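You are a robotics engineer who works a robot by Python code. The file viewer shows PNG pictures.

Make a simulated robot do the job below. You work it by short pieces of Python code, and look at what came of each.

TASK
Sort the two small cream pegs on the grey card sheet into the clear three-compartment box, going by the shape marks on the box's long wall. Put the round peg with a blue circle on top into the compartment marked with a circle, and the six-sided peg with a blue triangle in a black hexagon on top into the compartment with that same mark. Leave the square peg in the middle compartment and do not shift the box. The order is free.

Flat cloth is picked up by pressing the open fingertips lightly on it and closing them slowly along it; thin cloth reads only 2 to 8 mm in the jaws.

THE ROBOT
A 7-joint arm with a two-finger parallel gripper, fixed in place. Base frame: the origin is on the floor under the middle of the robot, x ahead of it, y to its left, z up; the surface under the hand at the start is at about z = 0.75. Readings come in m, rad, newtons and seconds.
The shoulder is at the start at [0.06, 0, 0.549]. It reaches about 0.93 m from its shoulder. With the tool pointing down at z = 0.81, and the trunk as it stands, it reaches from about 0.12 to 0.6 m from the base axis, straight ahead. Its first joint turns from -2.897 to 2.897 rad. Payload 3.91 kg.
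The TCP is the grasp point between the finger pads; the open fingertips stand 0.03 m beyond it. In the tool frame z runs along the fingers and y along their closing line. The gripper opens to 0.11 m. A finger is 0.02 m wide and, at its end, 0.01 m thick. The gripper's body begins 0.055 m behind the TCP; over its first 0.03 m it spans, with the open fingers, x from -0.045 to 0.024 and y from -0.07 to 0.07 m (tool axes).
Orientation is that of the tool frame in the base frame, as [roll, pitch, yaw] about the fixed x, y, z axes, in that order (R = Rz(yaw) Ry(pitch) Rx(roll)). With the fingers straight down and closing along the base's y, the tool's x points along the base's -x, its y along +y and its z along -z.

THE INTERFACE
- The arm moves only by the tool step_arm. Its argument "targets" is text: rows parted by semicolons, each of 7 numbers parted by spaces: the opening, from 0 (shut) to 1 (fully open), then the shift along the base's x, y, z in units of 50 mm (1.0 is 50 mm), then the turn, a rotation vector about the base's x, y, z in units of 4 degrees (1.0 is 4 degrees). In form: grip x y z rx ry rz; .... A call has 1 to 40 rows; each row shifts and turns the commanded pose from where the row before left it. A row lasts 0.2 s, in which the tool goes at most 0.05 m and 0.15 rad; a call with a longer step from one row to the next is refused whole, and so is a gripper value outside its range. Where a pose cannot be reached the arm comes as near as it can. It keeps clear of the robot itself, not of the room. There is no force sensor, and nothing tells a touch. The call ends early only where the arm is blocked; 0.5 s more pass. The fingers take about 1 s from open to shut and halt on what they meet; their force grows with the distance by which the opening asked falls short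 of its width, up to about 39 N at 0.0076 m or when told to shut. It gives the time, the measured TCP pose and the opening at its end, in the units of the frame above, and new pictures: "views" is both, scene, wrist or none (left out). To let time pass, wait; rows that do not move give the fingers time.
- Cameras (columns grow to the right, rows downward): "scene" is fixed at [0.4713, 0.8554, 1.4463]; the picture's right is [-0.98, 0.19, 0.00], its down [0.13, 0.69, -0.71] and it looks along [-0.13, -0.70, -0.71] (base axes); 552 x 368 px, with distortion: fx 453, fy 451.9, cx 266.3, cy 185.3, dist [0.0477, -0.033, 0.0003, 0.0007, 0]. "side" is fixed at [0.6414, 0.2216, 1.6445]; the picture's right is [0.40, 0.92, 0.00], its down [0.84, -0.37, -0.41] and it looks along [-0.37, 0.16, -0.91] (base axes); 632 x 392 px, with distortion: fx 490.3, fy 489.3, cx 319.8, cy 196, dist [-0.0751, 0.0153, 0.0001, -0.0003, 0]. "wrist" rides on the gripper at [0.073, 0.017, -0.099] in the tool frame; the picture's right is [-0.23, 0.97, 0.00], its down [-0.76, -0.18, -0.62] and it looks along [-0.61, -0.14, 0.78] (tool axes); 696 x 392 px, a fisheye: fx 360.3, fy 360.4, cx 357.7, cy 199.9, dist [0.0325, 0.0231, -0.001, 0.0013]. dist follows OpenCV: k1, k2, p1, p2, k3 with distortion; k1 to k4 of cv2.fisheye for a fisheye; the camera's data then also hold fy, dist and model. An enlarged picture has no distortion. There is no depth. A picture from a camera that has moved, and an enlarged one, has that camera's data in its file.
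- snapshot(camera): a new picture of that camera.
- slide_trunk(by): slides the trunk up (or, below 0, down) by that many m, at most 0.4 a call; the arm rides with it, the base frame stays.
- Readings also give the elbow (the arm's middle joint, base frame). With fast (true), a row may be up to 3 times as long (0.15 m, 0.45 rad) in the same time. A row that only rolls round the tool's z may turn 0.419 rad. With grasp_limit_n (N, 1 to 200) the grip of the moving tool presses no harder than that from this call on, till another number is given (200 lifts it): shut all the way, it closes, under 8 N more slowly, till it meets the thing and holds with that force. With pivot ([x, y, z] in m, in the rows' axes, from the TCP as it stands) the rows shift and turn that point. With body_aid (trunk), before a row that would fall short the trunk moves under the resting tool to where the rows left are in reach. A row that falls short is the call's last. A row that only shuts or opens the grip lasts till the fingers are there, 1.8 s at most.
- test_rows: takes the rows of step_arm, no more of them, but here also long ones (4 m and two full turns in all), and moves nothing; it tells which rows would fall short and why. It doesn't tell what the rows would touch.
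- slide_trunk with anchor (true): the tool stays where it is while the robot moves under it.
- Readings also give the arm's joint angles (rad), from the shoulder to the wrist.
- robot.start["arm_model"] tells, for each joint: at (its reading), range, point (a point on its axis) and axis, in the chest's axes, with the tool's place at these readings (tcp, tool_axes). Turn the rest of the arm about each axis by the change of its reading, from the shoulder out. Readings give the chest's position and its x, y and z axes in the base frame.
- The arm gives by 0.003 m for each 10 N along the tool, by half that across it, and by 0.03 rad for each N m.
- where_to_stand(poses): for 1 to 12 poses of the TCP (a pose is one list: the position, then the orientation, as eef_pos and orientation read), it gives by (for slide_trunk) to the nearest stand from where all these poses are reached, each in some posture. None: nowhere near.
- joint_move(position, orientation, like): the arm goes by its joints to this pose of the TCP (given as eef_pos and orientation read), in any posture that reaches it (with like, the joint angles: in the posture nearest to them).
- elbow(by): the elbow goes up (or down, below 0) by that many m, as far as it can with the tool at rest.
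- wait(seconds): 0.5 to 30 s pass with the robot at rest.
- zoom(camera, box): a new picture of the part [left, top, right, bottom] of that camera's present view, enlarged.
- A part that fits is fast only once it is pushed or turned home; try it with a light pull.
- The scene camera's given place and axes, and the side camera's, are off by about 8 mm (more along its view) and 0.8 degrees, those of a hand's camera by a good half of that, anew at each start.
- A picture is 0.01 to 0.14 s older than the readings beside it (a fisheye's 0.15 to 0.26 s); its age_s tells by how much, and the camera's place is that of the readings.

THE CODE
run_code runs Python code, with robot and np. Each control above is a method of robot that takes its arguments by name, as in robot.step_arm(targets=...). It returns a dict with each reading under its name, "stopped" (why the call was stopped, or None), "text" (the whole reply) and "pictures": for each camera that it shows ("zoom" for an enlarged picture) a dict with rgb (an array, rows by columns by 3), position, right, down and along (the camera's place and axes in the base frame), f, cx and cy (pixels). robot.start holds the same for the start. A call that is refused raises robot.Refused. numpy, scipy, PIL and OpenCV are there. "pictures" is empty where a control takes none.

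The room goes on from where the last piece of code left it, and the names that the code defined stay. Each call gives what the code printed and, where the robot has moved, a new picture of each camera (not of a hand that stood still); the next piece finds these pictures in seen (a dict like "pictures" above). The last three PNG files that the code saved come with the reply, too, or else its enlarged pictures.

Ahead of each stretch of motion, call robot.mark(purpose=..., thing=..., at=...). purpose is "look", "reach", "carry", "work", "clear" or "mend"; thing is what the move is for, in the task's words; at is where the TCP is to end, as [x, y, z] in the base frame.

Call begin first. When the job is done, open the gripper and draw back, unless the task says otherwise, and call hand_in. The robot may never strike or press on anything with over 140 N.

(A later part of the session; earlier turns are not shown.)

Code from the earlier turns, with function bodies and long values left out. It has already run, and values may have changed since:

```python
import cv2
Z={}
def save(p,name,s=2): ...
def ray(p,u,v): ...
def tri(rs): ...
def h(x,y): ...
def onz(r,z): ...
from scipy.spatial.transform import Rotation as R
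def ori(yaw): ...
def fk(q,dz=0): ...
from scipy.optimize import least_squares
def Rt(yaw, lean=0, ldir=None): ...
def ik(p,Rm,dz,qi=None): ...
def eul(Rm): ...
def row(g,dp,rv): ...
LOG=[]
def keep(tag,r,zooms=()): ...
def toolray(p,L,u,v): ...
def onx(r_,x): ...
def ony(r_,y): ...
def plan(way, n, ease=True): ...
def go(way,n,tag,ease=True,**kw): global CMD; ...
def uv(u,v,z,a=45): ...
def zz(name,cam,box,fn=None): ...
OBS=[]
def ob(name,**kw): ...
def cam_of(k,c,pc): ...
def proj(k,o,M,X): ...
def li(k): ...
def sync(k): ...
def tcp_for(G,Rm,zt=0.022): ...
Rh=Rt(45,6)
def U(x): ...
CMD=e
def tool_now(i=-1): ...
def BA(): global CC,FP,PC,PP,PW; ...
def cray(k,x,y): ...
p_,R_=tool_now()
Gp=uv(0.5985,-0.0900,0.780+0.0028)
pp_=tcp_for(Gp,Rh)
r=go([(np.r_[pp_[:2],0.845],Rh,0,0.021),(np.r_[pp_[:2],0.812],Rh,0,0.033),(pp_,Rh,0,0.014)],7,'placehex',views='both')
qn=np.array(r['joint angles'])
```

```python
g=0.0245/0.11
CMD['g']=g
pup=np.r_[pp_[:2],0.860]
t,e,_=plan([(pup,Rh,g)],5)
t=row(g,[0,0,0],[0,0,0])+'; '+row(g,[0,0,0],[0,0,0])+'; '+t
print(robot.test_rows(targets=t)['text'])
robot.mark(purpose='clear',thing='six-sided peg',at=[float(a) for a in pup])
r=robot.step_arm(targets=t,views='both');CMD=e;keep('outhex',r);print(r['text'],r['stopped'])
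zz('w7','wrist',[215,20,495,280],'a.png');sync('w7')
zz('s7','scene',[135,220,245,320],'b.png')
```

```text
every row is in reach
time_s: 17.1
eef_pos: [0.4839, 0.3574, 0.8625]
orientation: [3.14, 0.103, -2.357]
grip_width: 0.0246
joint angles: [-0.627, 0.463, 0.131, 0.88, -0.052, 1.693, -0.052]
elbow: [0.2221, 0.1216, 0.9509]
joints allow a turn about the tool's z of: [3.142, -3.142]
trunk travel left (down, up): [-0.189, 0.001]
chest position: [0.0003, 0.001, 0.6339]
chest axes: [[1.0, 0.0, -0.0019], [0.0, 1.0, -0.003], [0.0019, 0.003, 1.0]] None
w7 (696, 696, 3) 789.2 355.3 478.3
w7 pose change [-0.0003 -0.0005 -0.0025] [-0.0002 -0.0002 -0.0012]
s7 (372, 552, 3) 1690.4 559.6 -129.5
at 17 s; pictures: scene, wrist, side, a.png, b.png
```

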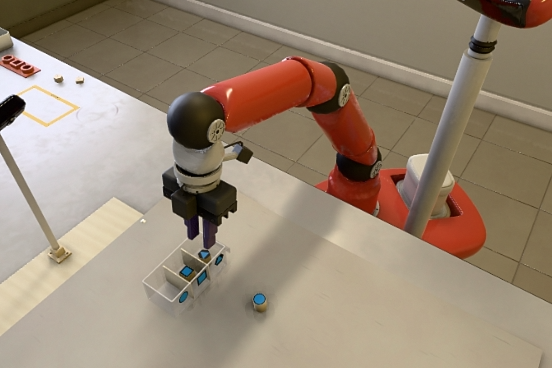

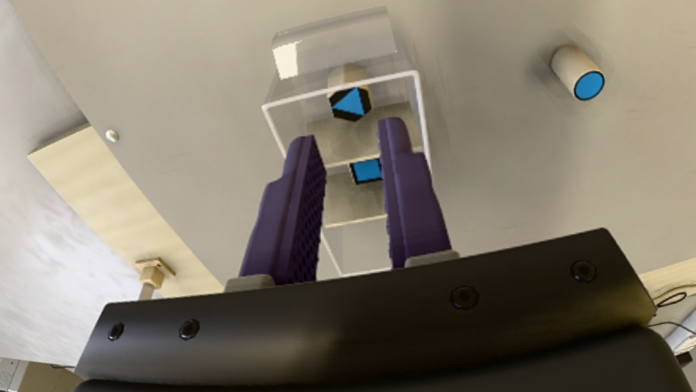

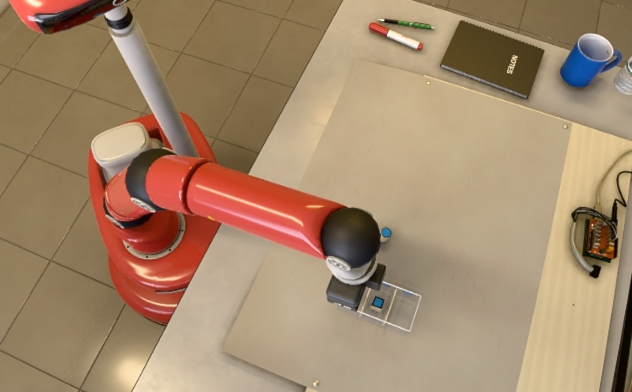

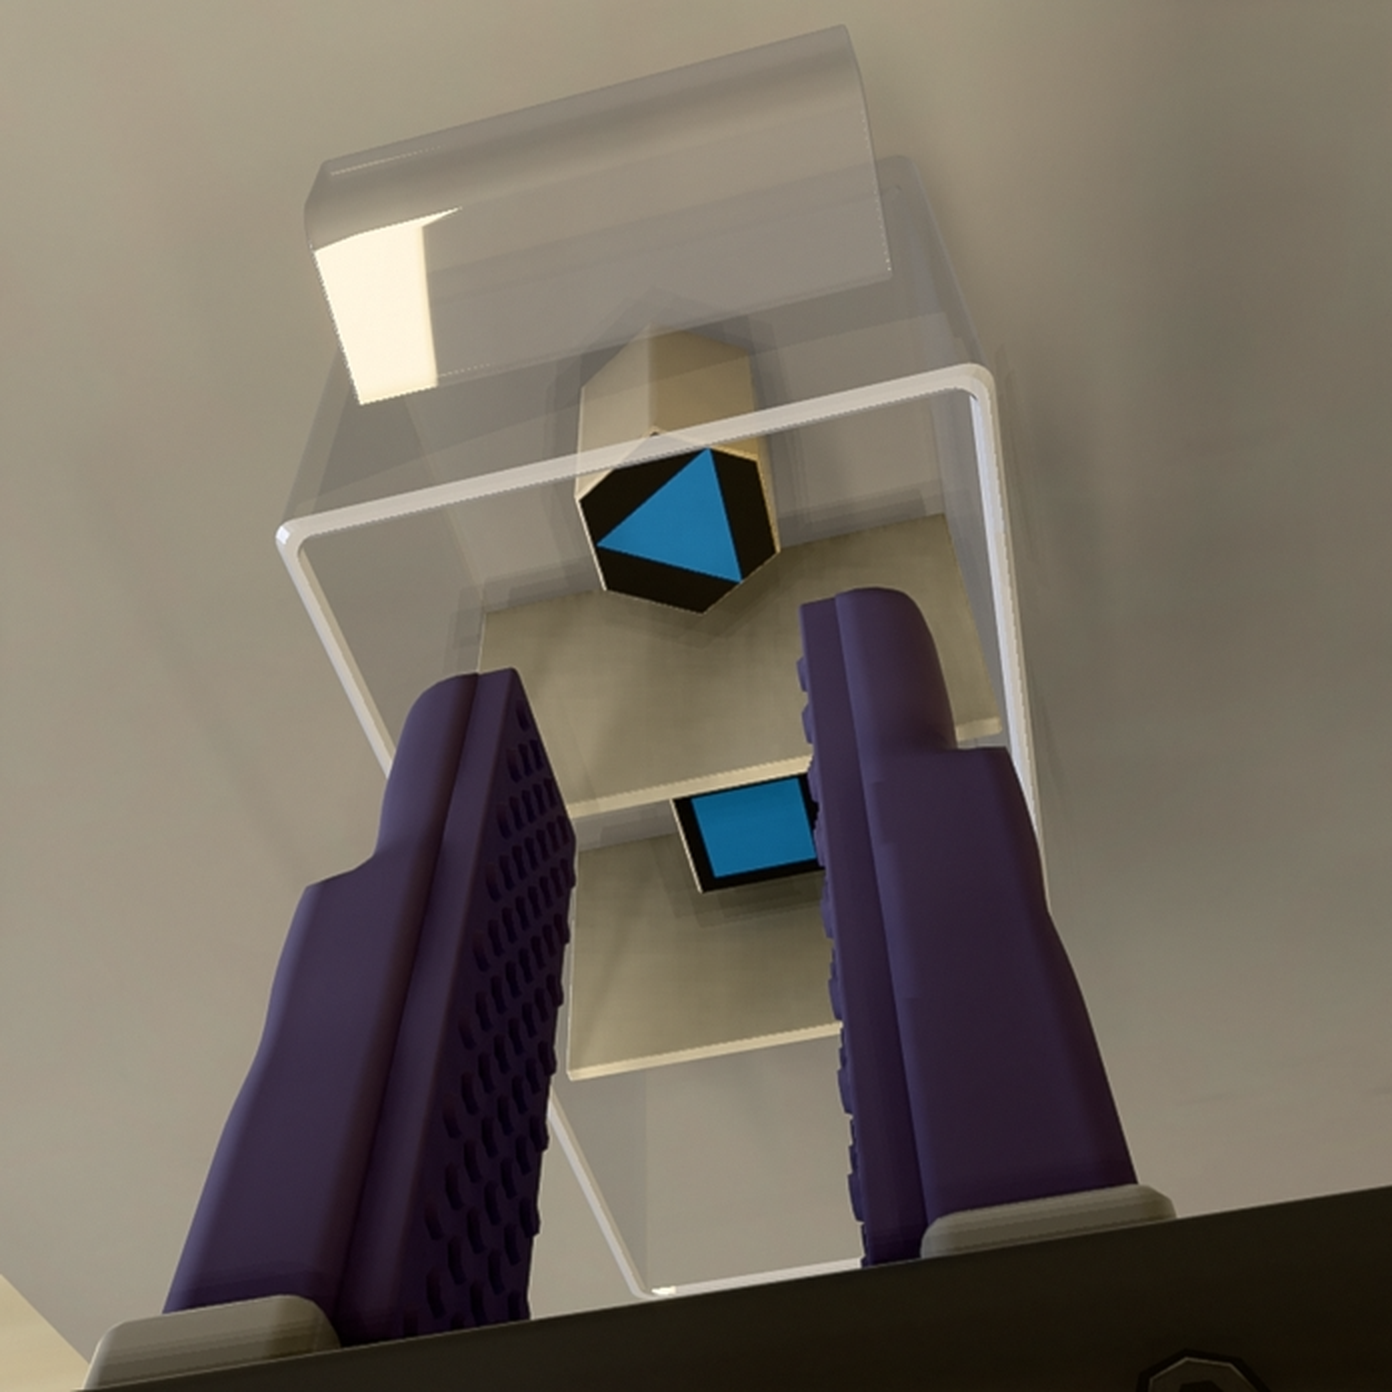

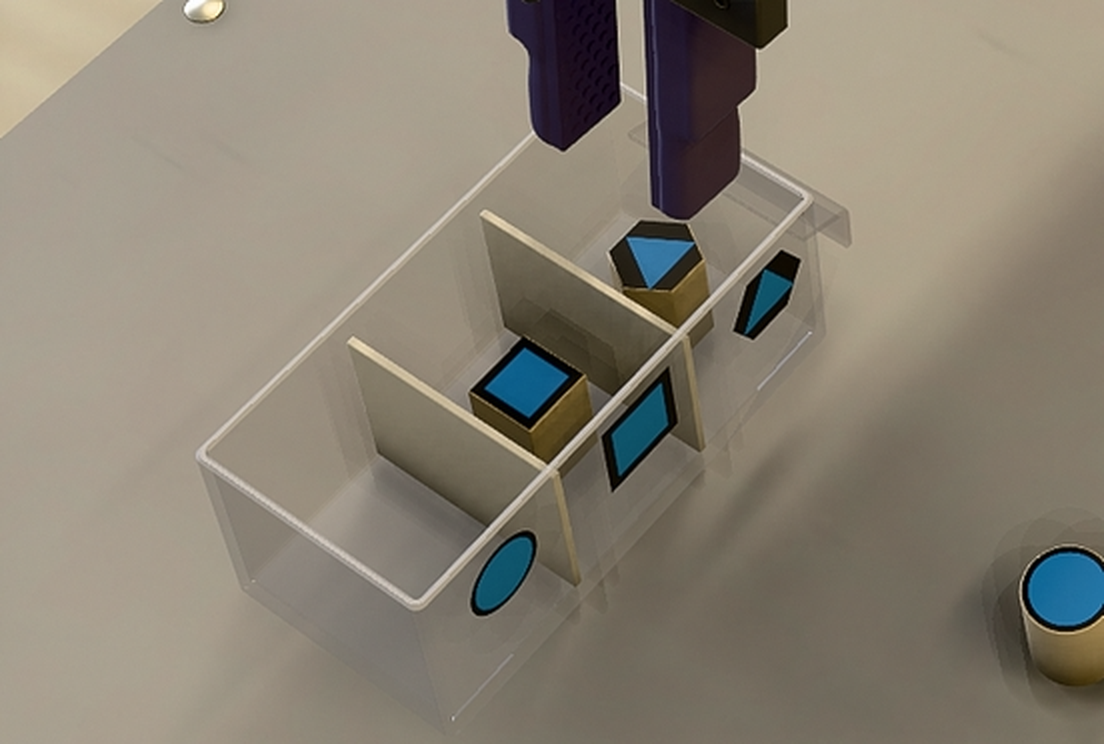

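```python
def warp(k,ref):
    a,b=Z[k],Z[ref];s=b['f']/a['f']
    M=np.array([[s,0,b['cx']-s*a['cx']],[0,s,b['cy']-s*a['cy']]])
    return cv2.warpAffine(a['rgb'],M,(b['rgb'].shape[1],b['rgb'].shape[0]),flags=cv2.INTER_CUBIC)
def blue(im,box):
    x0,y0,x1,y1=box;c=im[y0:y1,x0:x1].astype(float);m=np.clip((c[...,2]-c[...,0]-15)/30,0,1)
    yy,xx=np.mgrid[y0:y1,x0:x1];return np.array([(m*xx).sum(),(m*yy).sum()])/m.sum()
B=dict(hexmark=(364,122,404,172),sqmark=(298,180,342,248),circ=(232,262,272,312),sq=(236,166,294,214))
for k in ('sb','s5','s6','s7'):
    im=warp(k,'sb');print(k,{n:blue(im,b).round(2) for n,b in B.items()})
print('mm per px',0.84/1690*1000)
print('hex now',U(onz(cray('s7',659,255),0.7926)))
for k,pts_ in (('w6',dict(Rwall=(1113,900),Lwall=(215,915),Nwall=(620,712))),):
    Z[k]['L']
    for n,q in pts_.items(): print(n,U(onz(cray(k,*q),0.8162)))
for n,q in dict(Rsh=(1007,748),Rsh2=(1032,830),Rup=(1130,1165),Lsh=(304,888),Lup=(170,1290),Rin=(802,604),Lin=(513,668)).items():
    o,d=cray('w7',*q);L=Z['w7']['L'];print(n,onx((L['R'].T@(o-L['p']),L['R'].T@d),0.0098))
```

```text
sb {'hexmark': array([382.02, 146.86]), 'sqmark': array([318.93, 213.61]), 'circ': array([251.44, 285.94]), 'sq': array([262.24, 190.59])}
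s5 {'hexmark': array([381.94, 146.74]), 'sqmark': array([318.86, 213.46]), 'circ': array([252.53, 283.58]), 'sq': array([262.19, 190.49])}
s6 {'hexmark': array([381.38, 146.8 ]), 'sqmark': array([318.42, 213.56]), 'circ': array([251.02, 285.84]), 'sq': array([261.73, 190.63])}
s7 {'hexmark': array([383.09, 147.82]), 'sqmark': array([319.51, 214.25]), 'circ': array([251.52, 286.22]), 'sq': array([262.87, 190.87])}
mm per px 0.4970414201183431
hex now [ 0.596  -0.0884]
Rwall [ 0.6029 -0.061 ]
Lwall [ 0.5874 -0.1233]
Nwall [ 0.5766 -0.0905]
Rsh [0.0098 0.0269 0.0006]
Rsh2 [ 0.0098  0.027  -0.0099]
Rup [ 0.0098  0.027  -0.0408]
Lsh [ 0.0098 -0.0274  0.0008]
Lup [ 0.0098 -0.0275 -0.0384]
Rin [0.0098 0.0133 0.03  ]
Lin [ 0.0098 -0.0133  0.0298]
at 17 s; pictures: none, as the robot has not moved
```

```python
Rr=Rt(45,12)
ur=U(PP['round'])
Gr=uv(ur[0]+0.0005,ur[1],0.7805);pr=tcp_for(Gr,Rr);Ur=U(pr);print(pr,Ur)
CMD['g']=0.42
t,e,path=plan([(uv(0.601,-0.02,0.863),Rt(45,10),0.42,0.07),(uv(Ur[0],Ur[1]-0.006,0.843),Rr,0.42,0.06),(uv(Ur[0],Ur[1],0.82),Rr,0.42,0.03),(pr,Rr,0.42,0.03)],10)
print(np.c_[[U(a) for a in path],path[:,2]])
t+='; '+row(0.42,[0,0,0],[0,0,0])+'; '+row(0.42,[0,0,0],[0,0,0])+'; '+row(0,[0,0,0],[0,0,0])
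tr=robot.test_rows(targets=t)['text'];print(tr)
if 'every' in tr:
    robot.mark(purpose='reach',thing='round peg',at=[float(a) for a in pr])
    r=robot.step_arm(targets=t,grasp_limit_n=18,views='both');CMD=e;CMD['g']=0;keep('graspround',r);print(r['text'],r['stopped'])
    zz('w8','wrist',[240,70,460,260],'a.png');sync('w8');LOG[-1]['settled']=True
    zz('s8','scene',[215,235,315,330],'b.png');print(LOG[-1]['p'],U(LOG[-1]['p']))
```

```text
[0.4014 0.4584 0.802 ] [0.608  0.0403]
[[ 0.5962 -0.09    0.86  ]
 [ 0.5966 -0.0799  0.8611]
 [ 0.5975 -0.0641  0.8622]
 [ 0.5989 -0.0438  0.8629]
 [ 0.6009 -0.0207  0.863 ]
 [ 0.6044  0.0066  0.8584]
 [ 0.6076  0.0299  0.8475]
 [ 0.608   0.0383  0.8325]
 [ 0.608   0.0403  0.8168]
 [ 0.608   0.0403  0.8073]
 [ 0.608   0.0403  0.802 ]]
every row is in reach
time_s: 21.2
eef_pos: [0.4002, 0.4574, 0.8026]
orientation: [3.139, 0.21, -2.358]
grip_width: 0.0197
joint angles: [-0.831, 0.398, 0.169, 1.169, -0.106, 1.37, 0.208]
elbow: [0.1726, 0.1397, 0.9661]
joints allow a turn about the tool's z of: [2.967, -3.491]
trunk travel left (down, up): [-0.189, 0.001]
chest position: [0.0, 0.0013, 0.6339]
chest axes: [[1.0, 0.0, -0.0014], [0.0, 1.0, -0.0034], [0.0014, 0.0034, 1.0]] None
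w8 (696, 696, 3) 1063.4 373.7 461.6
w8 pose change [ 0.0004 -0.0004 -0.0014] [-0.001   0.0001 -0.    ]
s8 (372, 552, 3) 1782.8 281.0 -195.9
[0.4006 0.457  0.8012] [0.6064 0.0399]
at 21 s; pictures: scene, wrist, side, a.png, b.png
```

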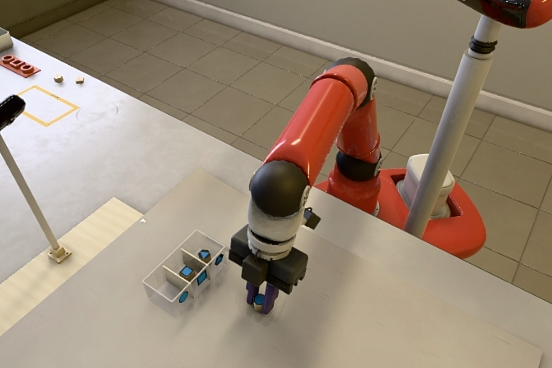

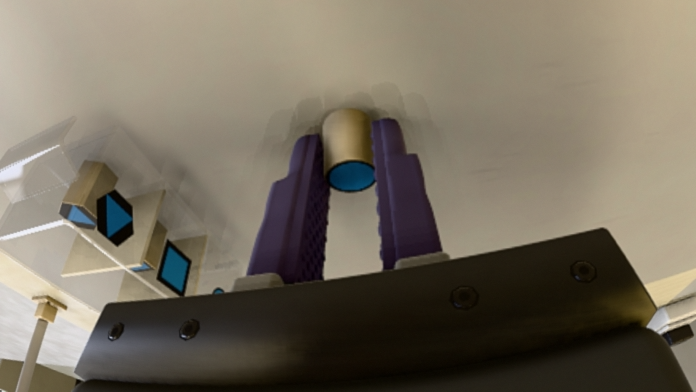

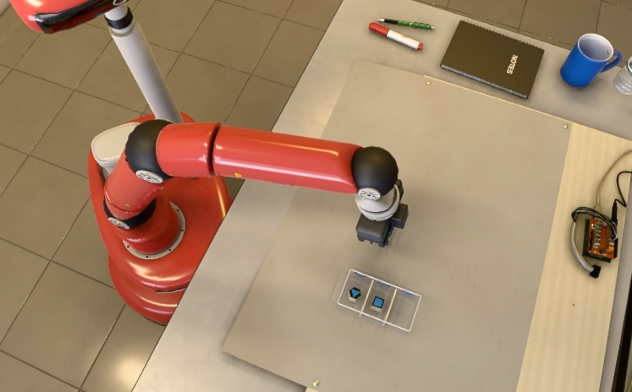

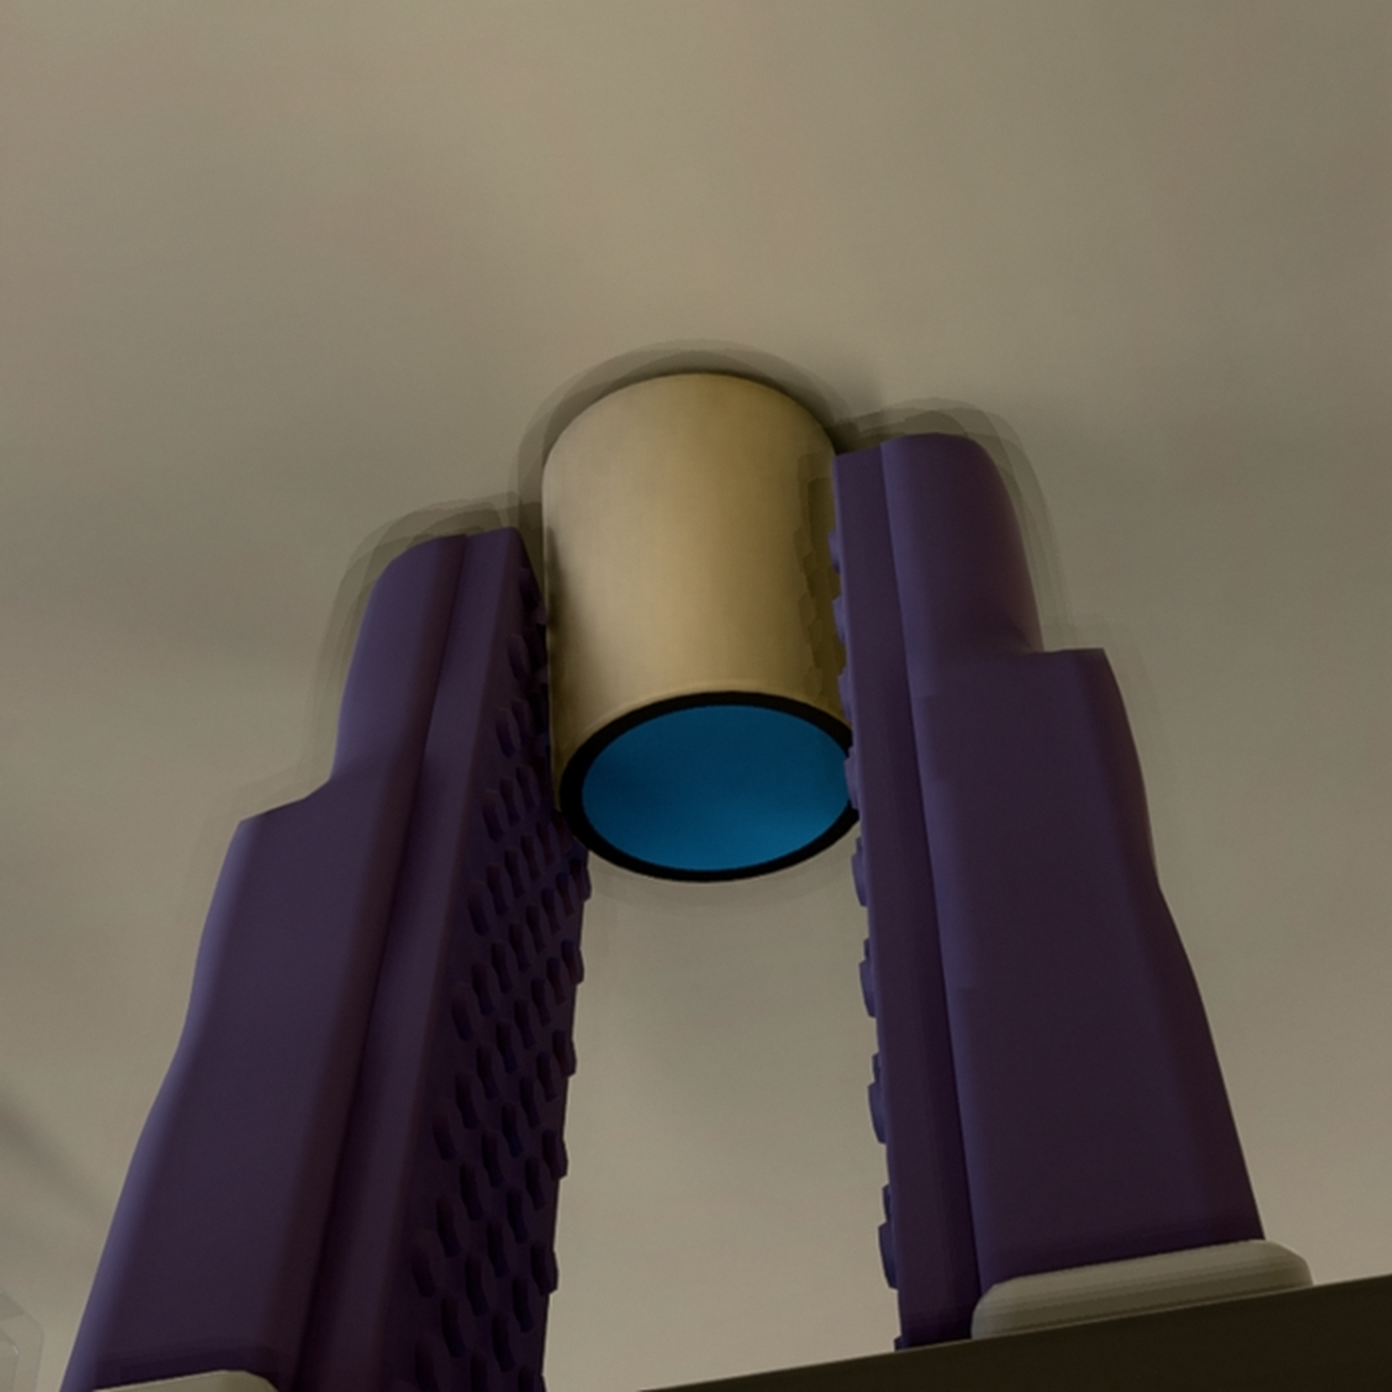

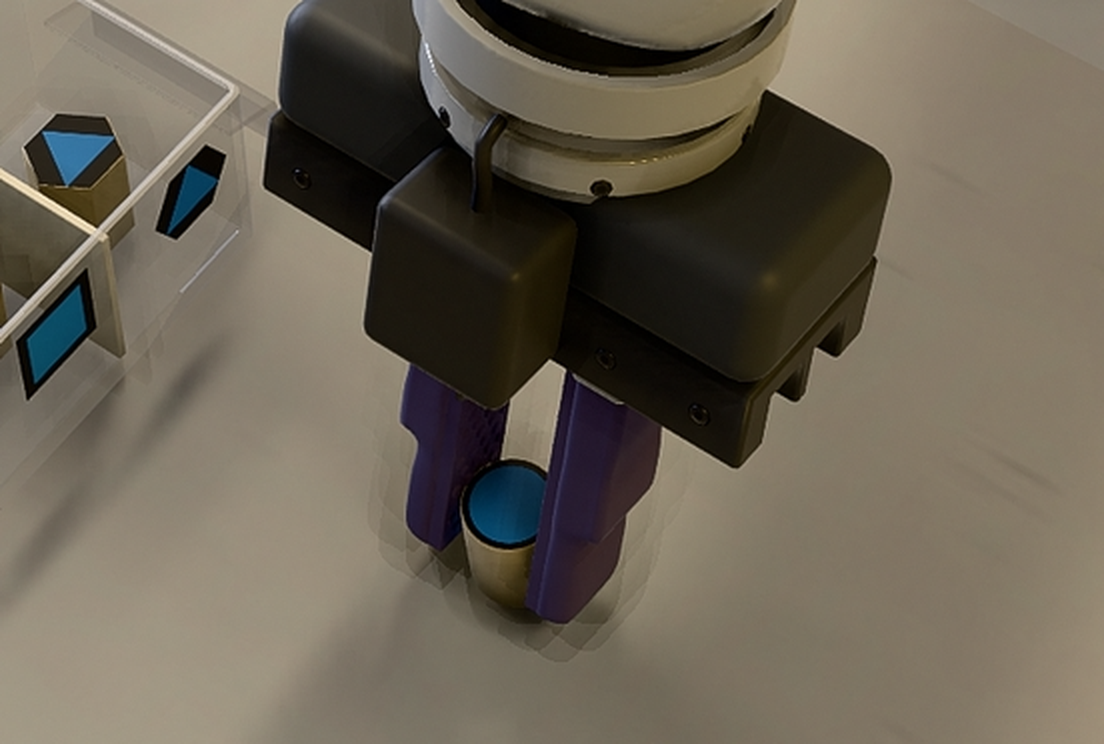

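```python
def W_(u,v,z,L,g,wt):
    Rm=Rt(45,L);return (tcp_for(uv(u,v,z),Rm),Rm,g,wt)
fin=W_(0.6866,-0.0903,0.7805+0.0036,12,0,0.012)
robot.mark(purpose='carry',thing='round peg',at=[float(a) for a in fin[0]])
way=[W_(0.616,0.035,0.815,13,0,0.04),W_(0.64,-0.005,0.848,17,0,0.058),W_(0.67,-0.058,0.852,20,0,0.062),W_(0.684,-0.0903,0.844,20,0,0.05)]
t,e,path=plan(way,10);print(np.c_[[U(a) for a in path],path[:,2]])
t+='; '+row(0,[0,0,0],[0,0,0])
tr=robot.test_rows(targets=t)['text'];print(tr)
if 'every' in tr:
    r=robot.step_arm(targets=t,views='both');CMD=e;keep('hovercirc',r);print(r['text'],r['stopped'])
    zz('w9','wrist',[215,20,495,280],'a.png');sync('w9')
    zz('s9','scene',[115,205,225,315],'b.png');print(LOG[-1]['p'],U(LOG[-1]['p']),U(CMD['p']),CMD['p'])
    zz('d9','side',[335,255,450,350],'c.png')
```

```text
[[ 0.608   0.0403  0.802 ]
 [ 0.6083  0.0398  0.8123]
 [ 0.6096  0.0374  0.8272]
 [ 0.6131  0.0314  0.8437]
 [ 0.6236  0.0128  0.8615]
 [ 0.6367 -0.0106  0.8698]
 [ 0.6508 -0.0358  0.8719]
 [ 0.6624 -0.0579  0.8727]
 [ 0.6697 -0.0735  0.8707]
 [ 0.6742 -0.0842  0.8673]
 [ 0.6765 -0.0903  0.8647]]
every row is in reach
time_s: 23.6
eef_pos: [0.5401, 0.4129, 0.8665]
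orientation: [3.138, 0.351, -2.359]
grip_width: 0.0197
joint angles: [-0.635, 0.595, 0.155, 0.679, -0.07, 1.518, -0.045]
elbow: [0.2505, 0.1503, 0.9228]
joints allow a turn about the tool's z of: [3.142, -3.142]
trunk travel left (down, up): [-0.189, 0.001]
chest position: [0.0005, 0.0011, 0.6339]
chest axes: [[1.0, 0.0, -0.0023], [0.0, 1.0, -0.0032], [0.0023, 0.0032, 1.0]] None
w9 (696, 696, 3) 789.2 355.3 478.3
w9 pose change [ 0.0011 -0.0006 -0.0021] [-0.0025  0.0027  0.0016]
s9 (372, 552, 3) 1536.5 601.2 -66.9
[0.5412 0.4123 0.8644] [ 0.6742 -0.0911] [ 0.6765 -0.0903] [0.5422 0.4145 0.8647]
d9 (389, 632, 3) 1967.2 20.8 -237.7
at 24 s; pictures: scene, wrist, side, a.png, b.png, c.png
```

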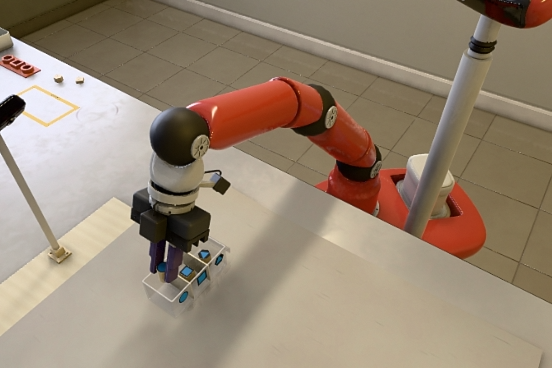

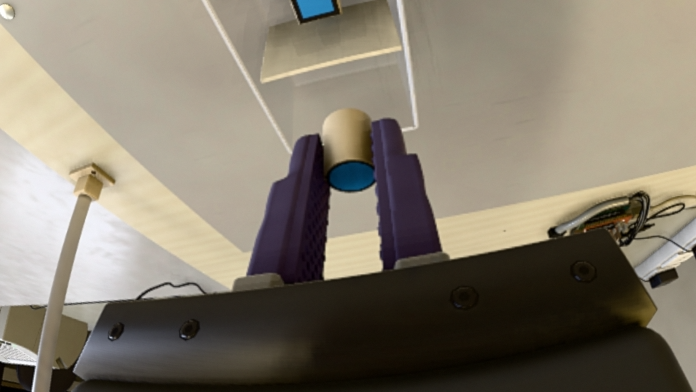

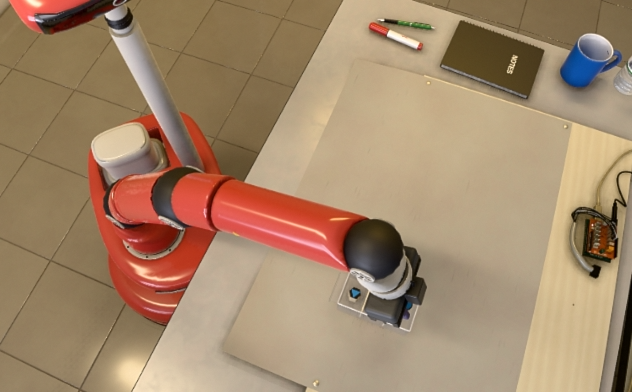

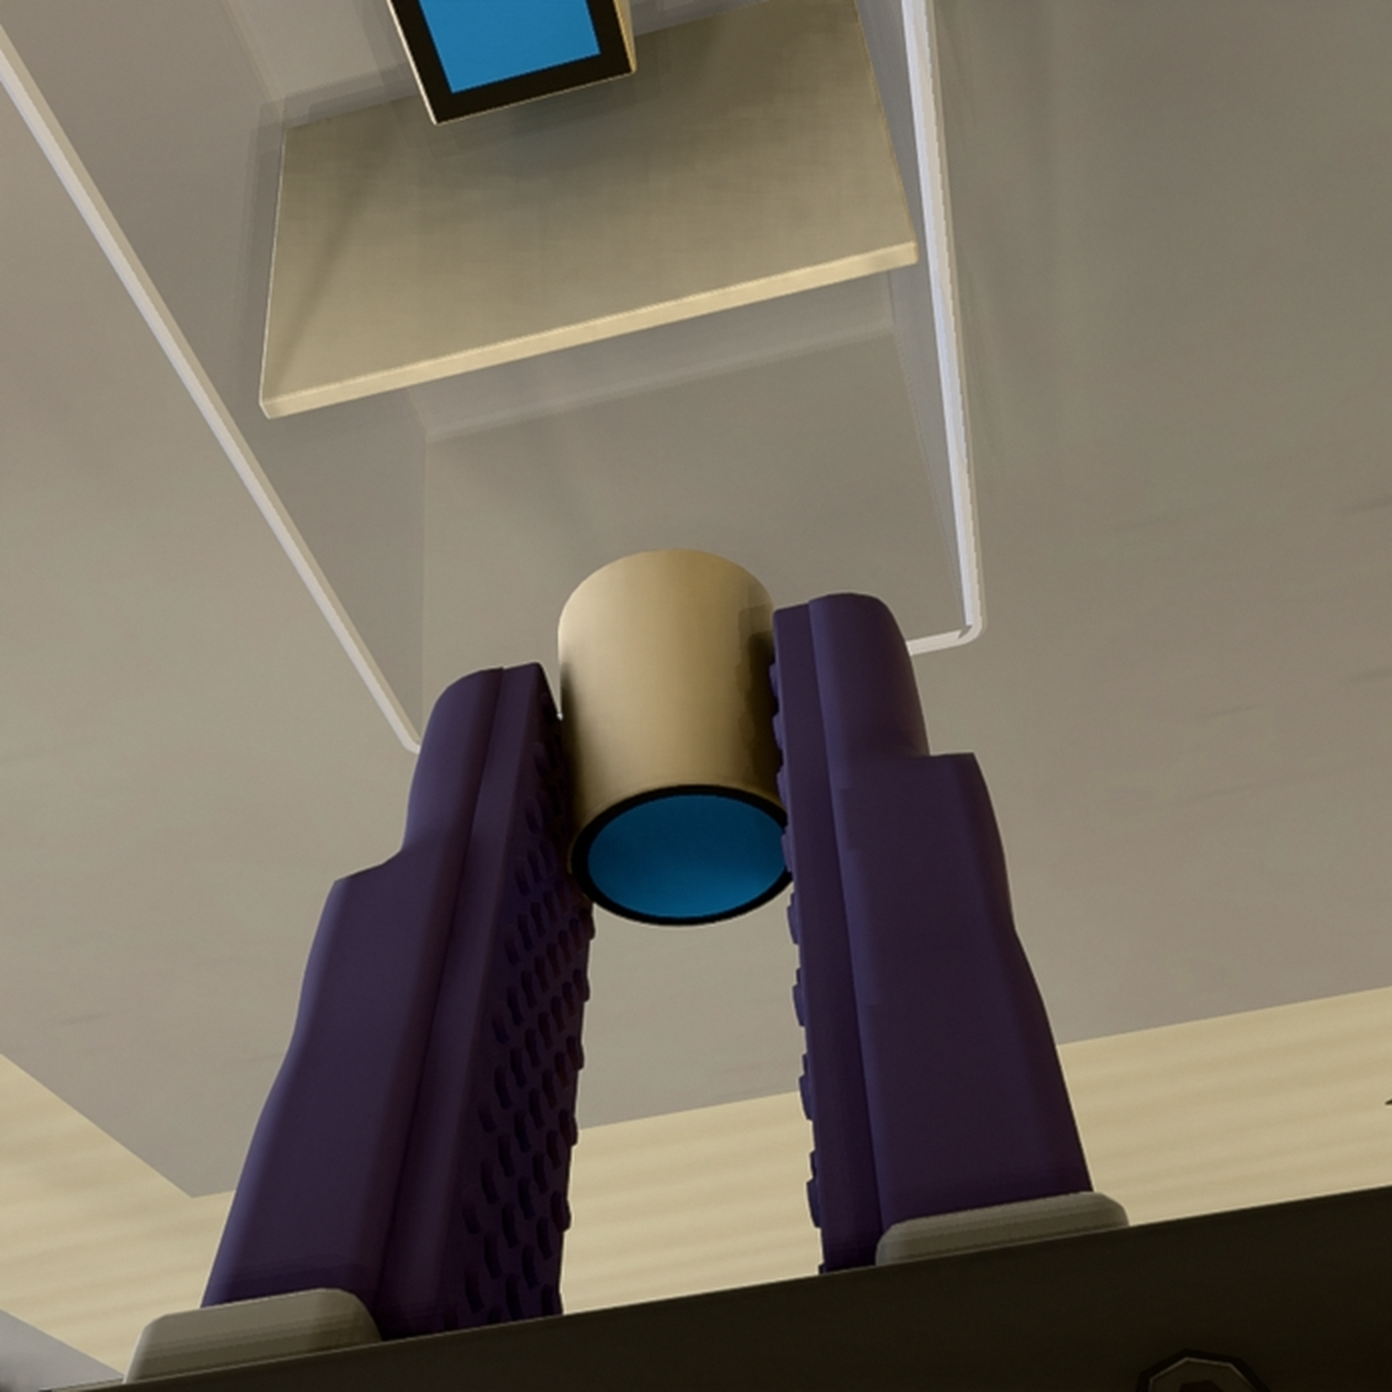

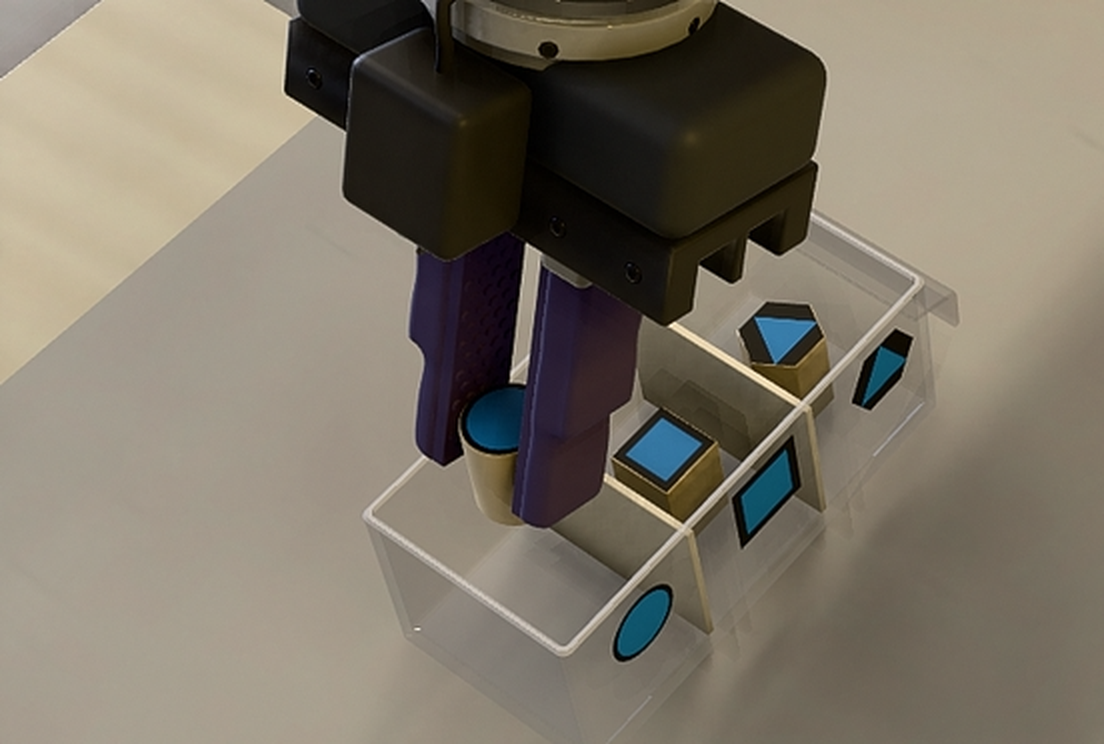

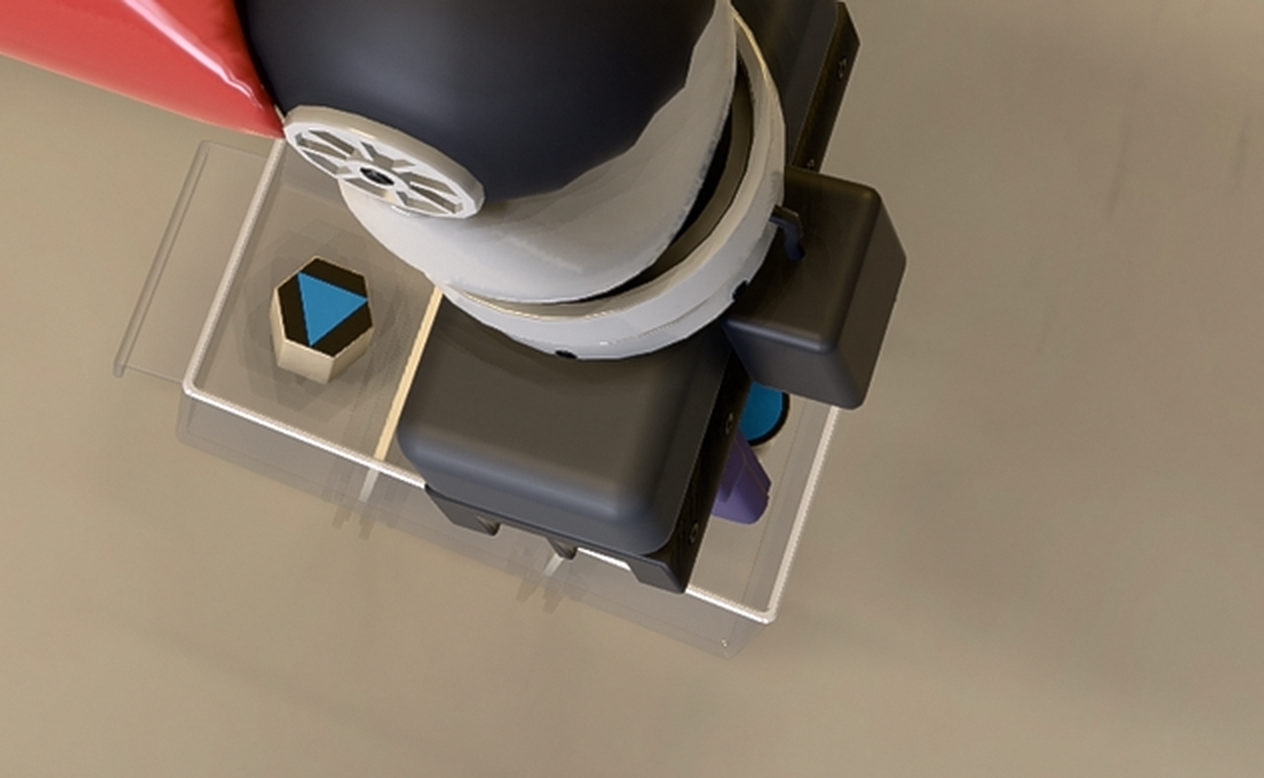

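```python
for n,q,z in (('dcf far edge',(269,418),0.8089),('dcm far edge',(917,261),0.8089),('Rin',(947,420),0.816),('Lin',(268,490),0.816),('Fin',(930,636),0.816),('rcm',(976,632),0.816),('rcf',(412,746),0.816)):
    print(n,U(onz(cray('w9',*q),z)))
L=LOG[-1]
for n,t_,q in (('Lf',(-0.0098,-(L['w']/2+0.0012),0.0298),(445,465)),('Rf',(-0.0098,(L['w']/2+0.0012),0.0298),(513,513))):
    X=L['p']+L['R']@np.array(t_);print(n,'model',U(X),X[2],'scene',U(onz(cray('s9',*q),X[2])))
X=L['p']+L['R']@np.array((-0.0098,-(L['w']/2+0.0012),0.0298));print('side',U(onz(cray('d9',770,492),X[2])))
x,e_=tri([cray('d9',770,492),cray('s9',445,465)]);print(U(x),x,e_)
x,e_=tri([cray('d9',325,306),cray('s9',783,334)]);print('hex peg',U(x),x,e_)
x,e_=tri([cray('d9',771,619),cray('s9',367,516)]);print('rcf',U(x),x,e_)
```

```text
dcf far edge [ 0.6614 -0.1228]
dcm far edge [ 0.6619 -0.0623]
Rin [ 0.6737 -0.0619]
Lin [ 0.6636 -0.1235]
Fin [ 0.7018 -0.0662]
rcm [ 0.7028 -0.0614]
rcf [ 0.7016 -0.1246]
Lf model [ 0.6936 -0.1021] 0.8397045987149897 scene [ 0.6934 -0.1023]
Rf model [ 0.6936 -0.08  ] 0.839781934009393 scene [ 0.694  -0.0805]
side [ 0.6946 -0.1031]
[ 0.694  -0.1028] [0.5634 0.4181 0.8396] [np.float64(0.0007075013554946319), np.float64(0.0007075013554944932)]
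hex peg [ 0.5963 -0.0886] [0.4844 0.359  0.7925] [np.float64(7.162490799281392e-05), np.float64(7.162490799276973e-05)]
rcf [ 0.7047 -0.1222] [0.5847 0.4119 0.8155] [np.float64(2.9874770471638237e-05), np.float64(2.9874770471760386e-05)]
at 24 s; pictures: none, as the robot has not moved
```

```python
fin=W_(0.6870,-0.0904,0.7805+0.0034,12,0,0.016)
robot.mark(purpose='carry',thing='round peg',at=[float(a) for a in fin[0]])
down=[W_(0.6845,-0.0904,0.83,18,0,0.014),W_(0.685,-0.0904,0.815,16,0,0.015),W_(0.6858,-0.0904,0.80,14,0,0.015),fin]
t,e,path=plan(down,8);print(np.c_[[U(a) for a in path],path[:,2]])
t+='; '+row(0,[0,0,0],[0,0,0])
tr=robot.test_rows(targets=t)['text'];print(tr)
if 'every' in tr:
    r=robot.step_arm(targets=t,views='both');CMD=e;keep('placecirc',r);print(r['text'],r['stopped'])
    zz('w10','wrist',[215,60,495,290],'a.png');sync('w10')
    zz('s10','scene',[135,220,245,320],'b.png');print(LOG[-1]['p'],U(LOG[-1]['p']),U(CMD['p']),CMD['p'])
    for k in ('s7','s10'):
        im=warp(k,'sb');print(k,{n:blue(im,b).round(2) for n,b in B.items()})
```

```text
[[ 0.6765 -0.0903  0.8647]
 [ 0.6768 -0.0903  0.8606]
 [ 0.6774 -0.0904  0.8539]
 [ 0.6782 -0.0904  0.8451]
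 [ 0.679  -0.0904  0.8352]
 [ 0.68   -0.0904  0.8252]
 [ 0.6811 -0.0904  0.8163]
 [ 0.6819 -0.0904  0.8095]
 [ 0.6824 -0.0904  0.8054]]
every row is in reach
time_s: 25.5
eef_pos: [0.5447, 0.4179, 0.808]
orientation: [3.14, 0.212, -2.354]
grip_width: 0.0197
joint angles: [-0.646, 0.672, 0.147, 0.7, -0.084, 1.559, -0.042]
elbow: [0.2676, 0.1625, 0.9084]
joints allow a turn about the tool's z of: [3.142, -3.142]
trunk travel left (down, up): [-0.189, 0.001]
chest position: [0.0007, 0.0013, 0.6339]
chest axes: [[1.0, 0.0, -0.0025], [0.0, 1.0, -0.0034], [0.0025, 0.0034, 1.0]] None
w10 (696, 696, 3) 815.2 355.3 412.9
w10 pose change [ 0.0007 -0.0001 -0.0024] [-0.0025  0.0021 -0.0045]
s10 (372, 552, 3) 1690.4 559.6 -129.5
[0.5454 0.4178 0.8056] [ 0.6811 -0.0903] [ 0.6824 -0.0904] [0.5465 0.4186 0.8054]
s7 {'hexmark': array([383.09, 147.82]), 'sqmark': array([319.51, 214.25]), 'circ': array([251.52, 286.22]), 'sq': array([262.87, 190.87])}
code23:7: RuntimeWarning: invalid value encountered in divide
  yy,xx=np.mgrid[y0:y1,x0:x1];return np.array([(m*xx).sum(),(m*yy).sum()])/m.sum()
s10 {'hexmark': array([383.09, 147.8 ]), 'sqmark': array([319.53, 214.2 ]), 'circ': array([251.52, 286.17]), 'sq': array([nan, nan])}
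at 26 s; pictures: scene, wrist, side, a.png, b.png
```

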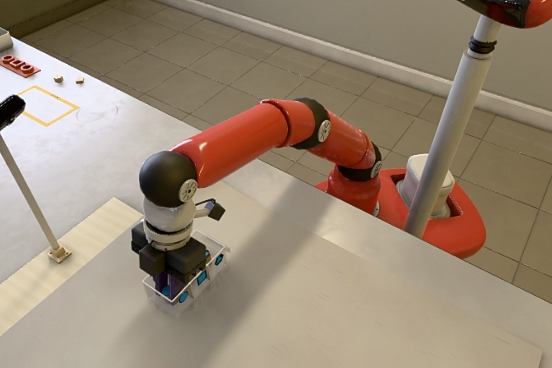

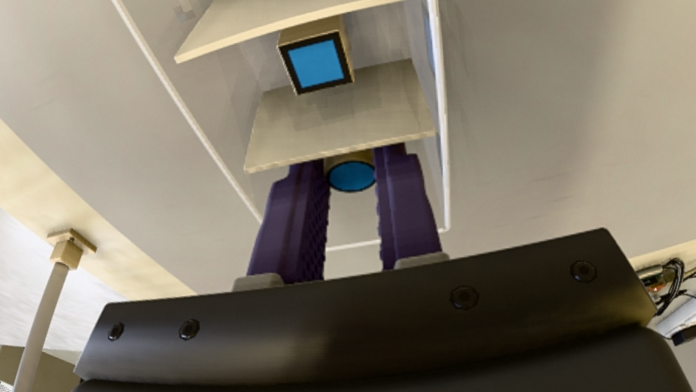

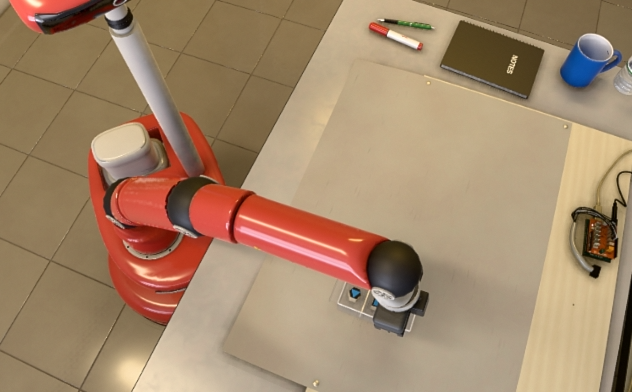

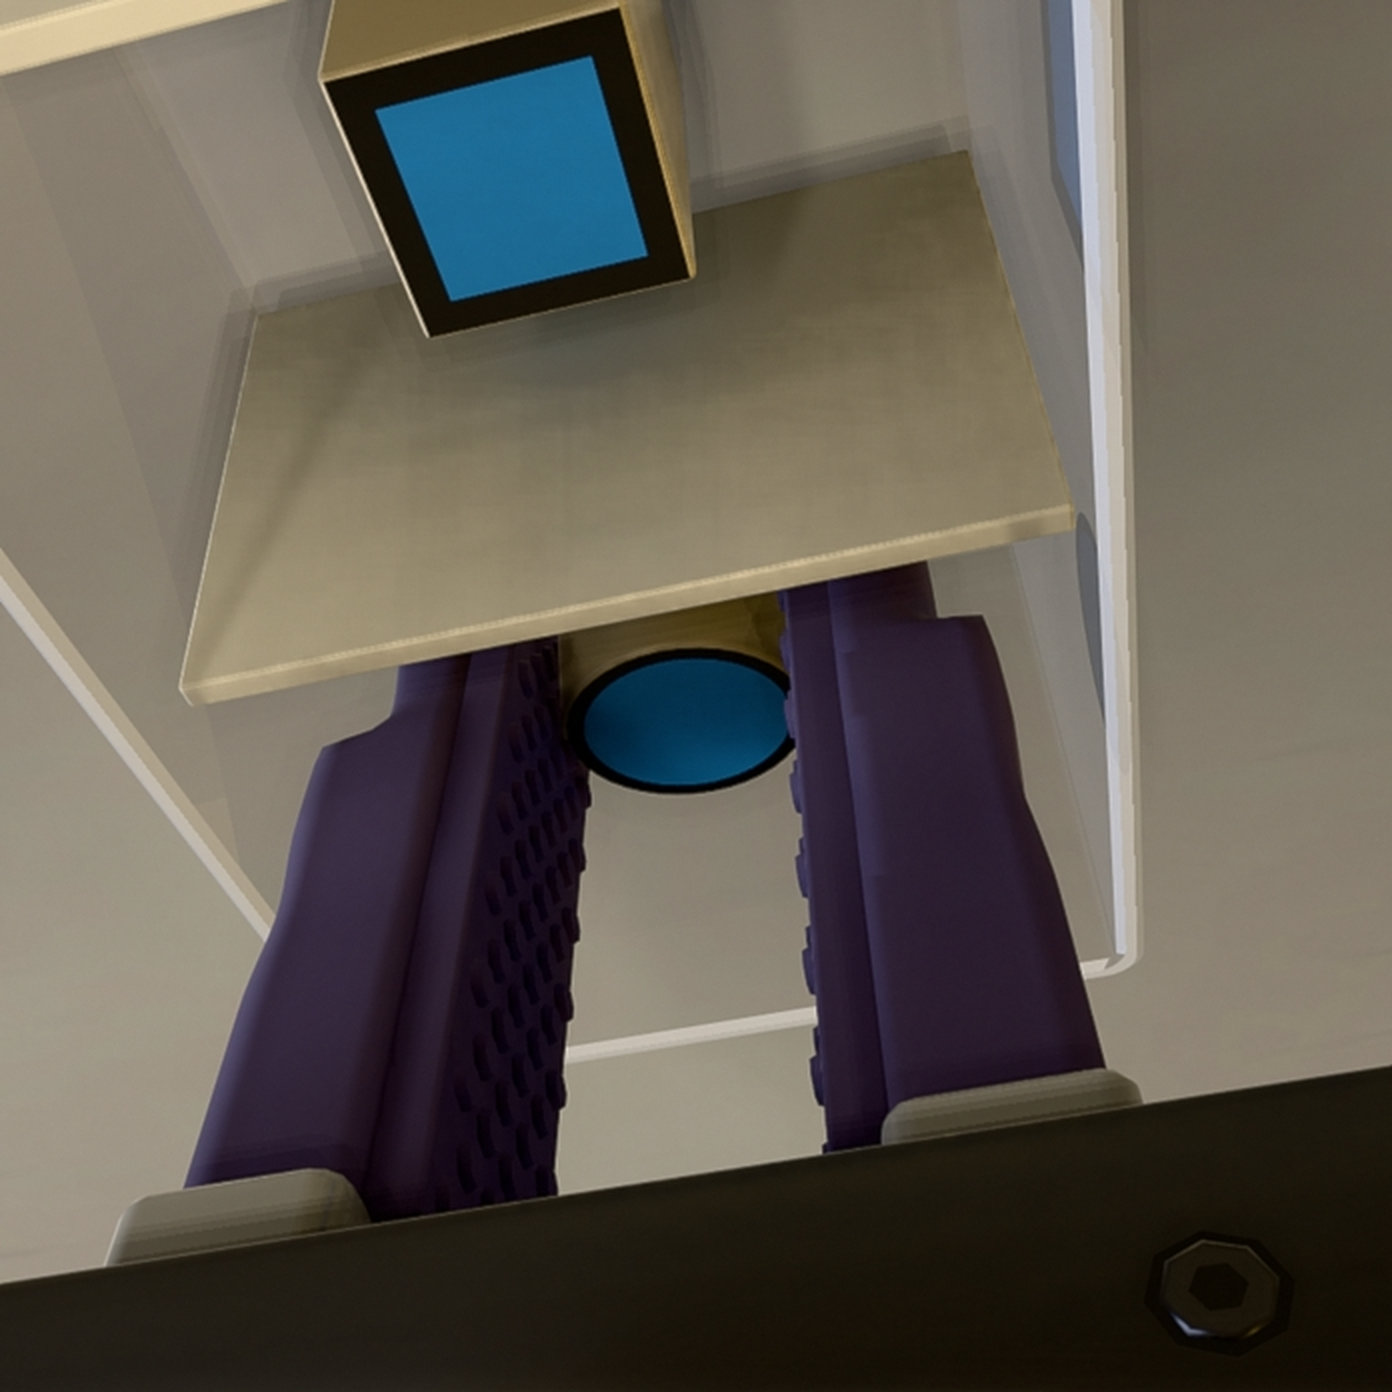

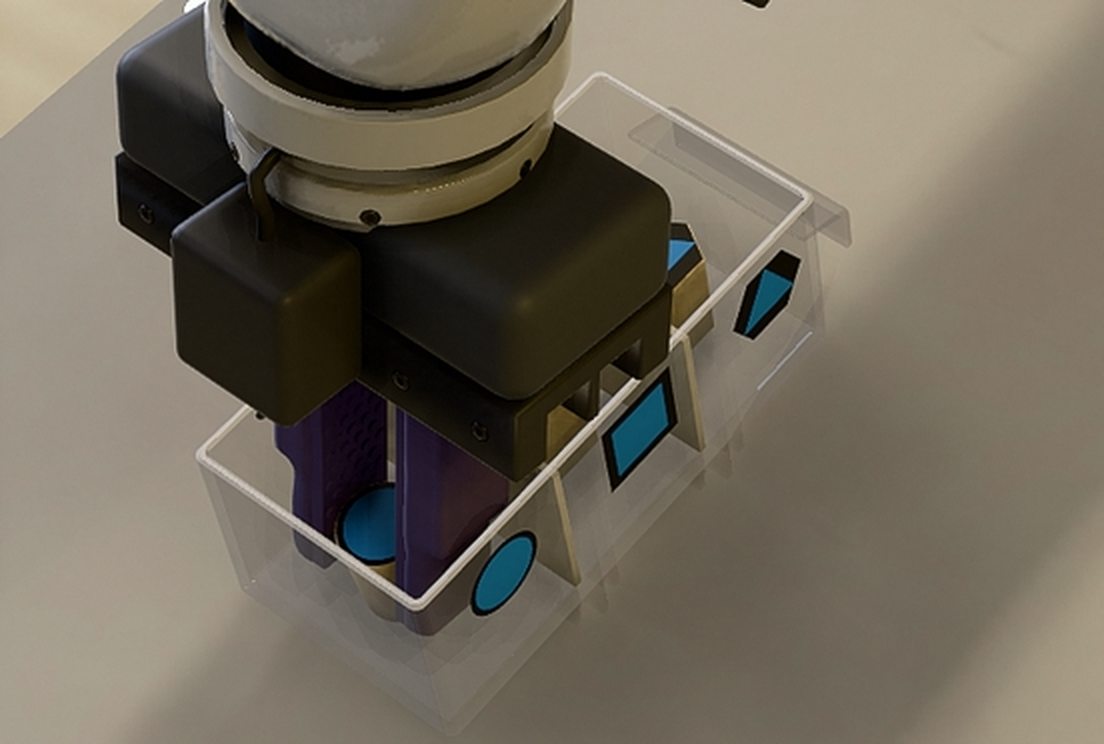

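```python
L=LOG[-1]
for n,q,z in (('dcf far edge',(191,707),0.8089),('dcm far edge',(1076,529),0.8089),('Rin',(1100,560),0.816),('Lin',(160,765),0.816),('Fin',(700,1028),0.816)):
    X=onz(cray('w10',*q),z);print(n,U(X),'tool',L['R'].T@(X-L['p']))
print('peg top',U(onz(cray('s10',378,523),0.7935)))
o,d=cray('w10',686,720);Xt=ony((L['R'].T@(o-L['p']),L['R'].T@d),0);print(Xt,L['p']+L['R']@Xt)
x,e_=tri([cray('w10',686,720),cray('s10',378,523)]);print(U(x),x,e_)
```

```text
dcf far edge [ 0.6593 -0.1185] tool [ 0.0206 -0.0282 -0.0078]
dcm far edge [ 0.6599 -0.0597] tool [ 0.0201  0.0305 -0.0076]
Rin [ 0.6561 -0.0595] tool [ 0.0223  0.0307 -0.0153]
Lin [ 0.6571 -0.1183] tool [ 0.0213 -0.0281 -0.0152]
Fin [ 0.6973 -0.0929] tool [-0.0181 -0.0026 -0.0068]
peg top [ 0.6868 -0.0917]
[-0.0023  0.      0.013 ] [0.5489 0.4213 0.7934]
[ 0.6867 -0.091 ] [0.5499 0.4212 0.7932] [np.float64(0.0007391091726781799), np.float64(0.000739109172678023)]
at 26 s; pictures: none, as the robot has not moved
```

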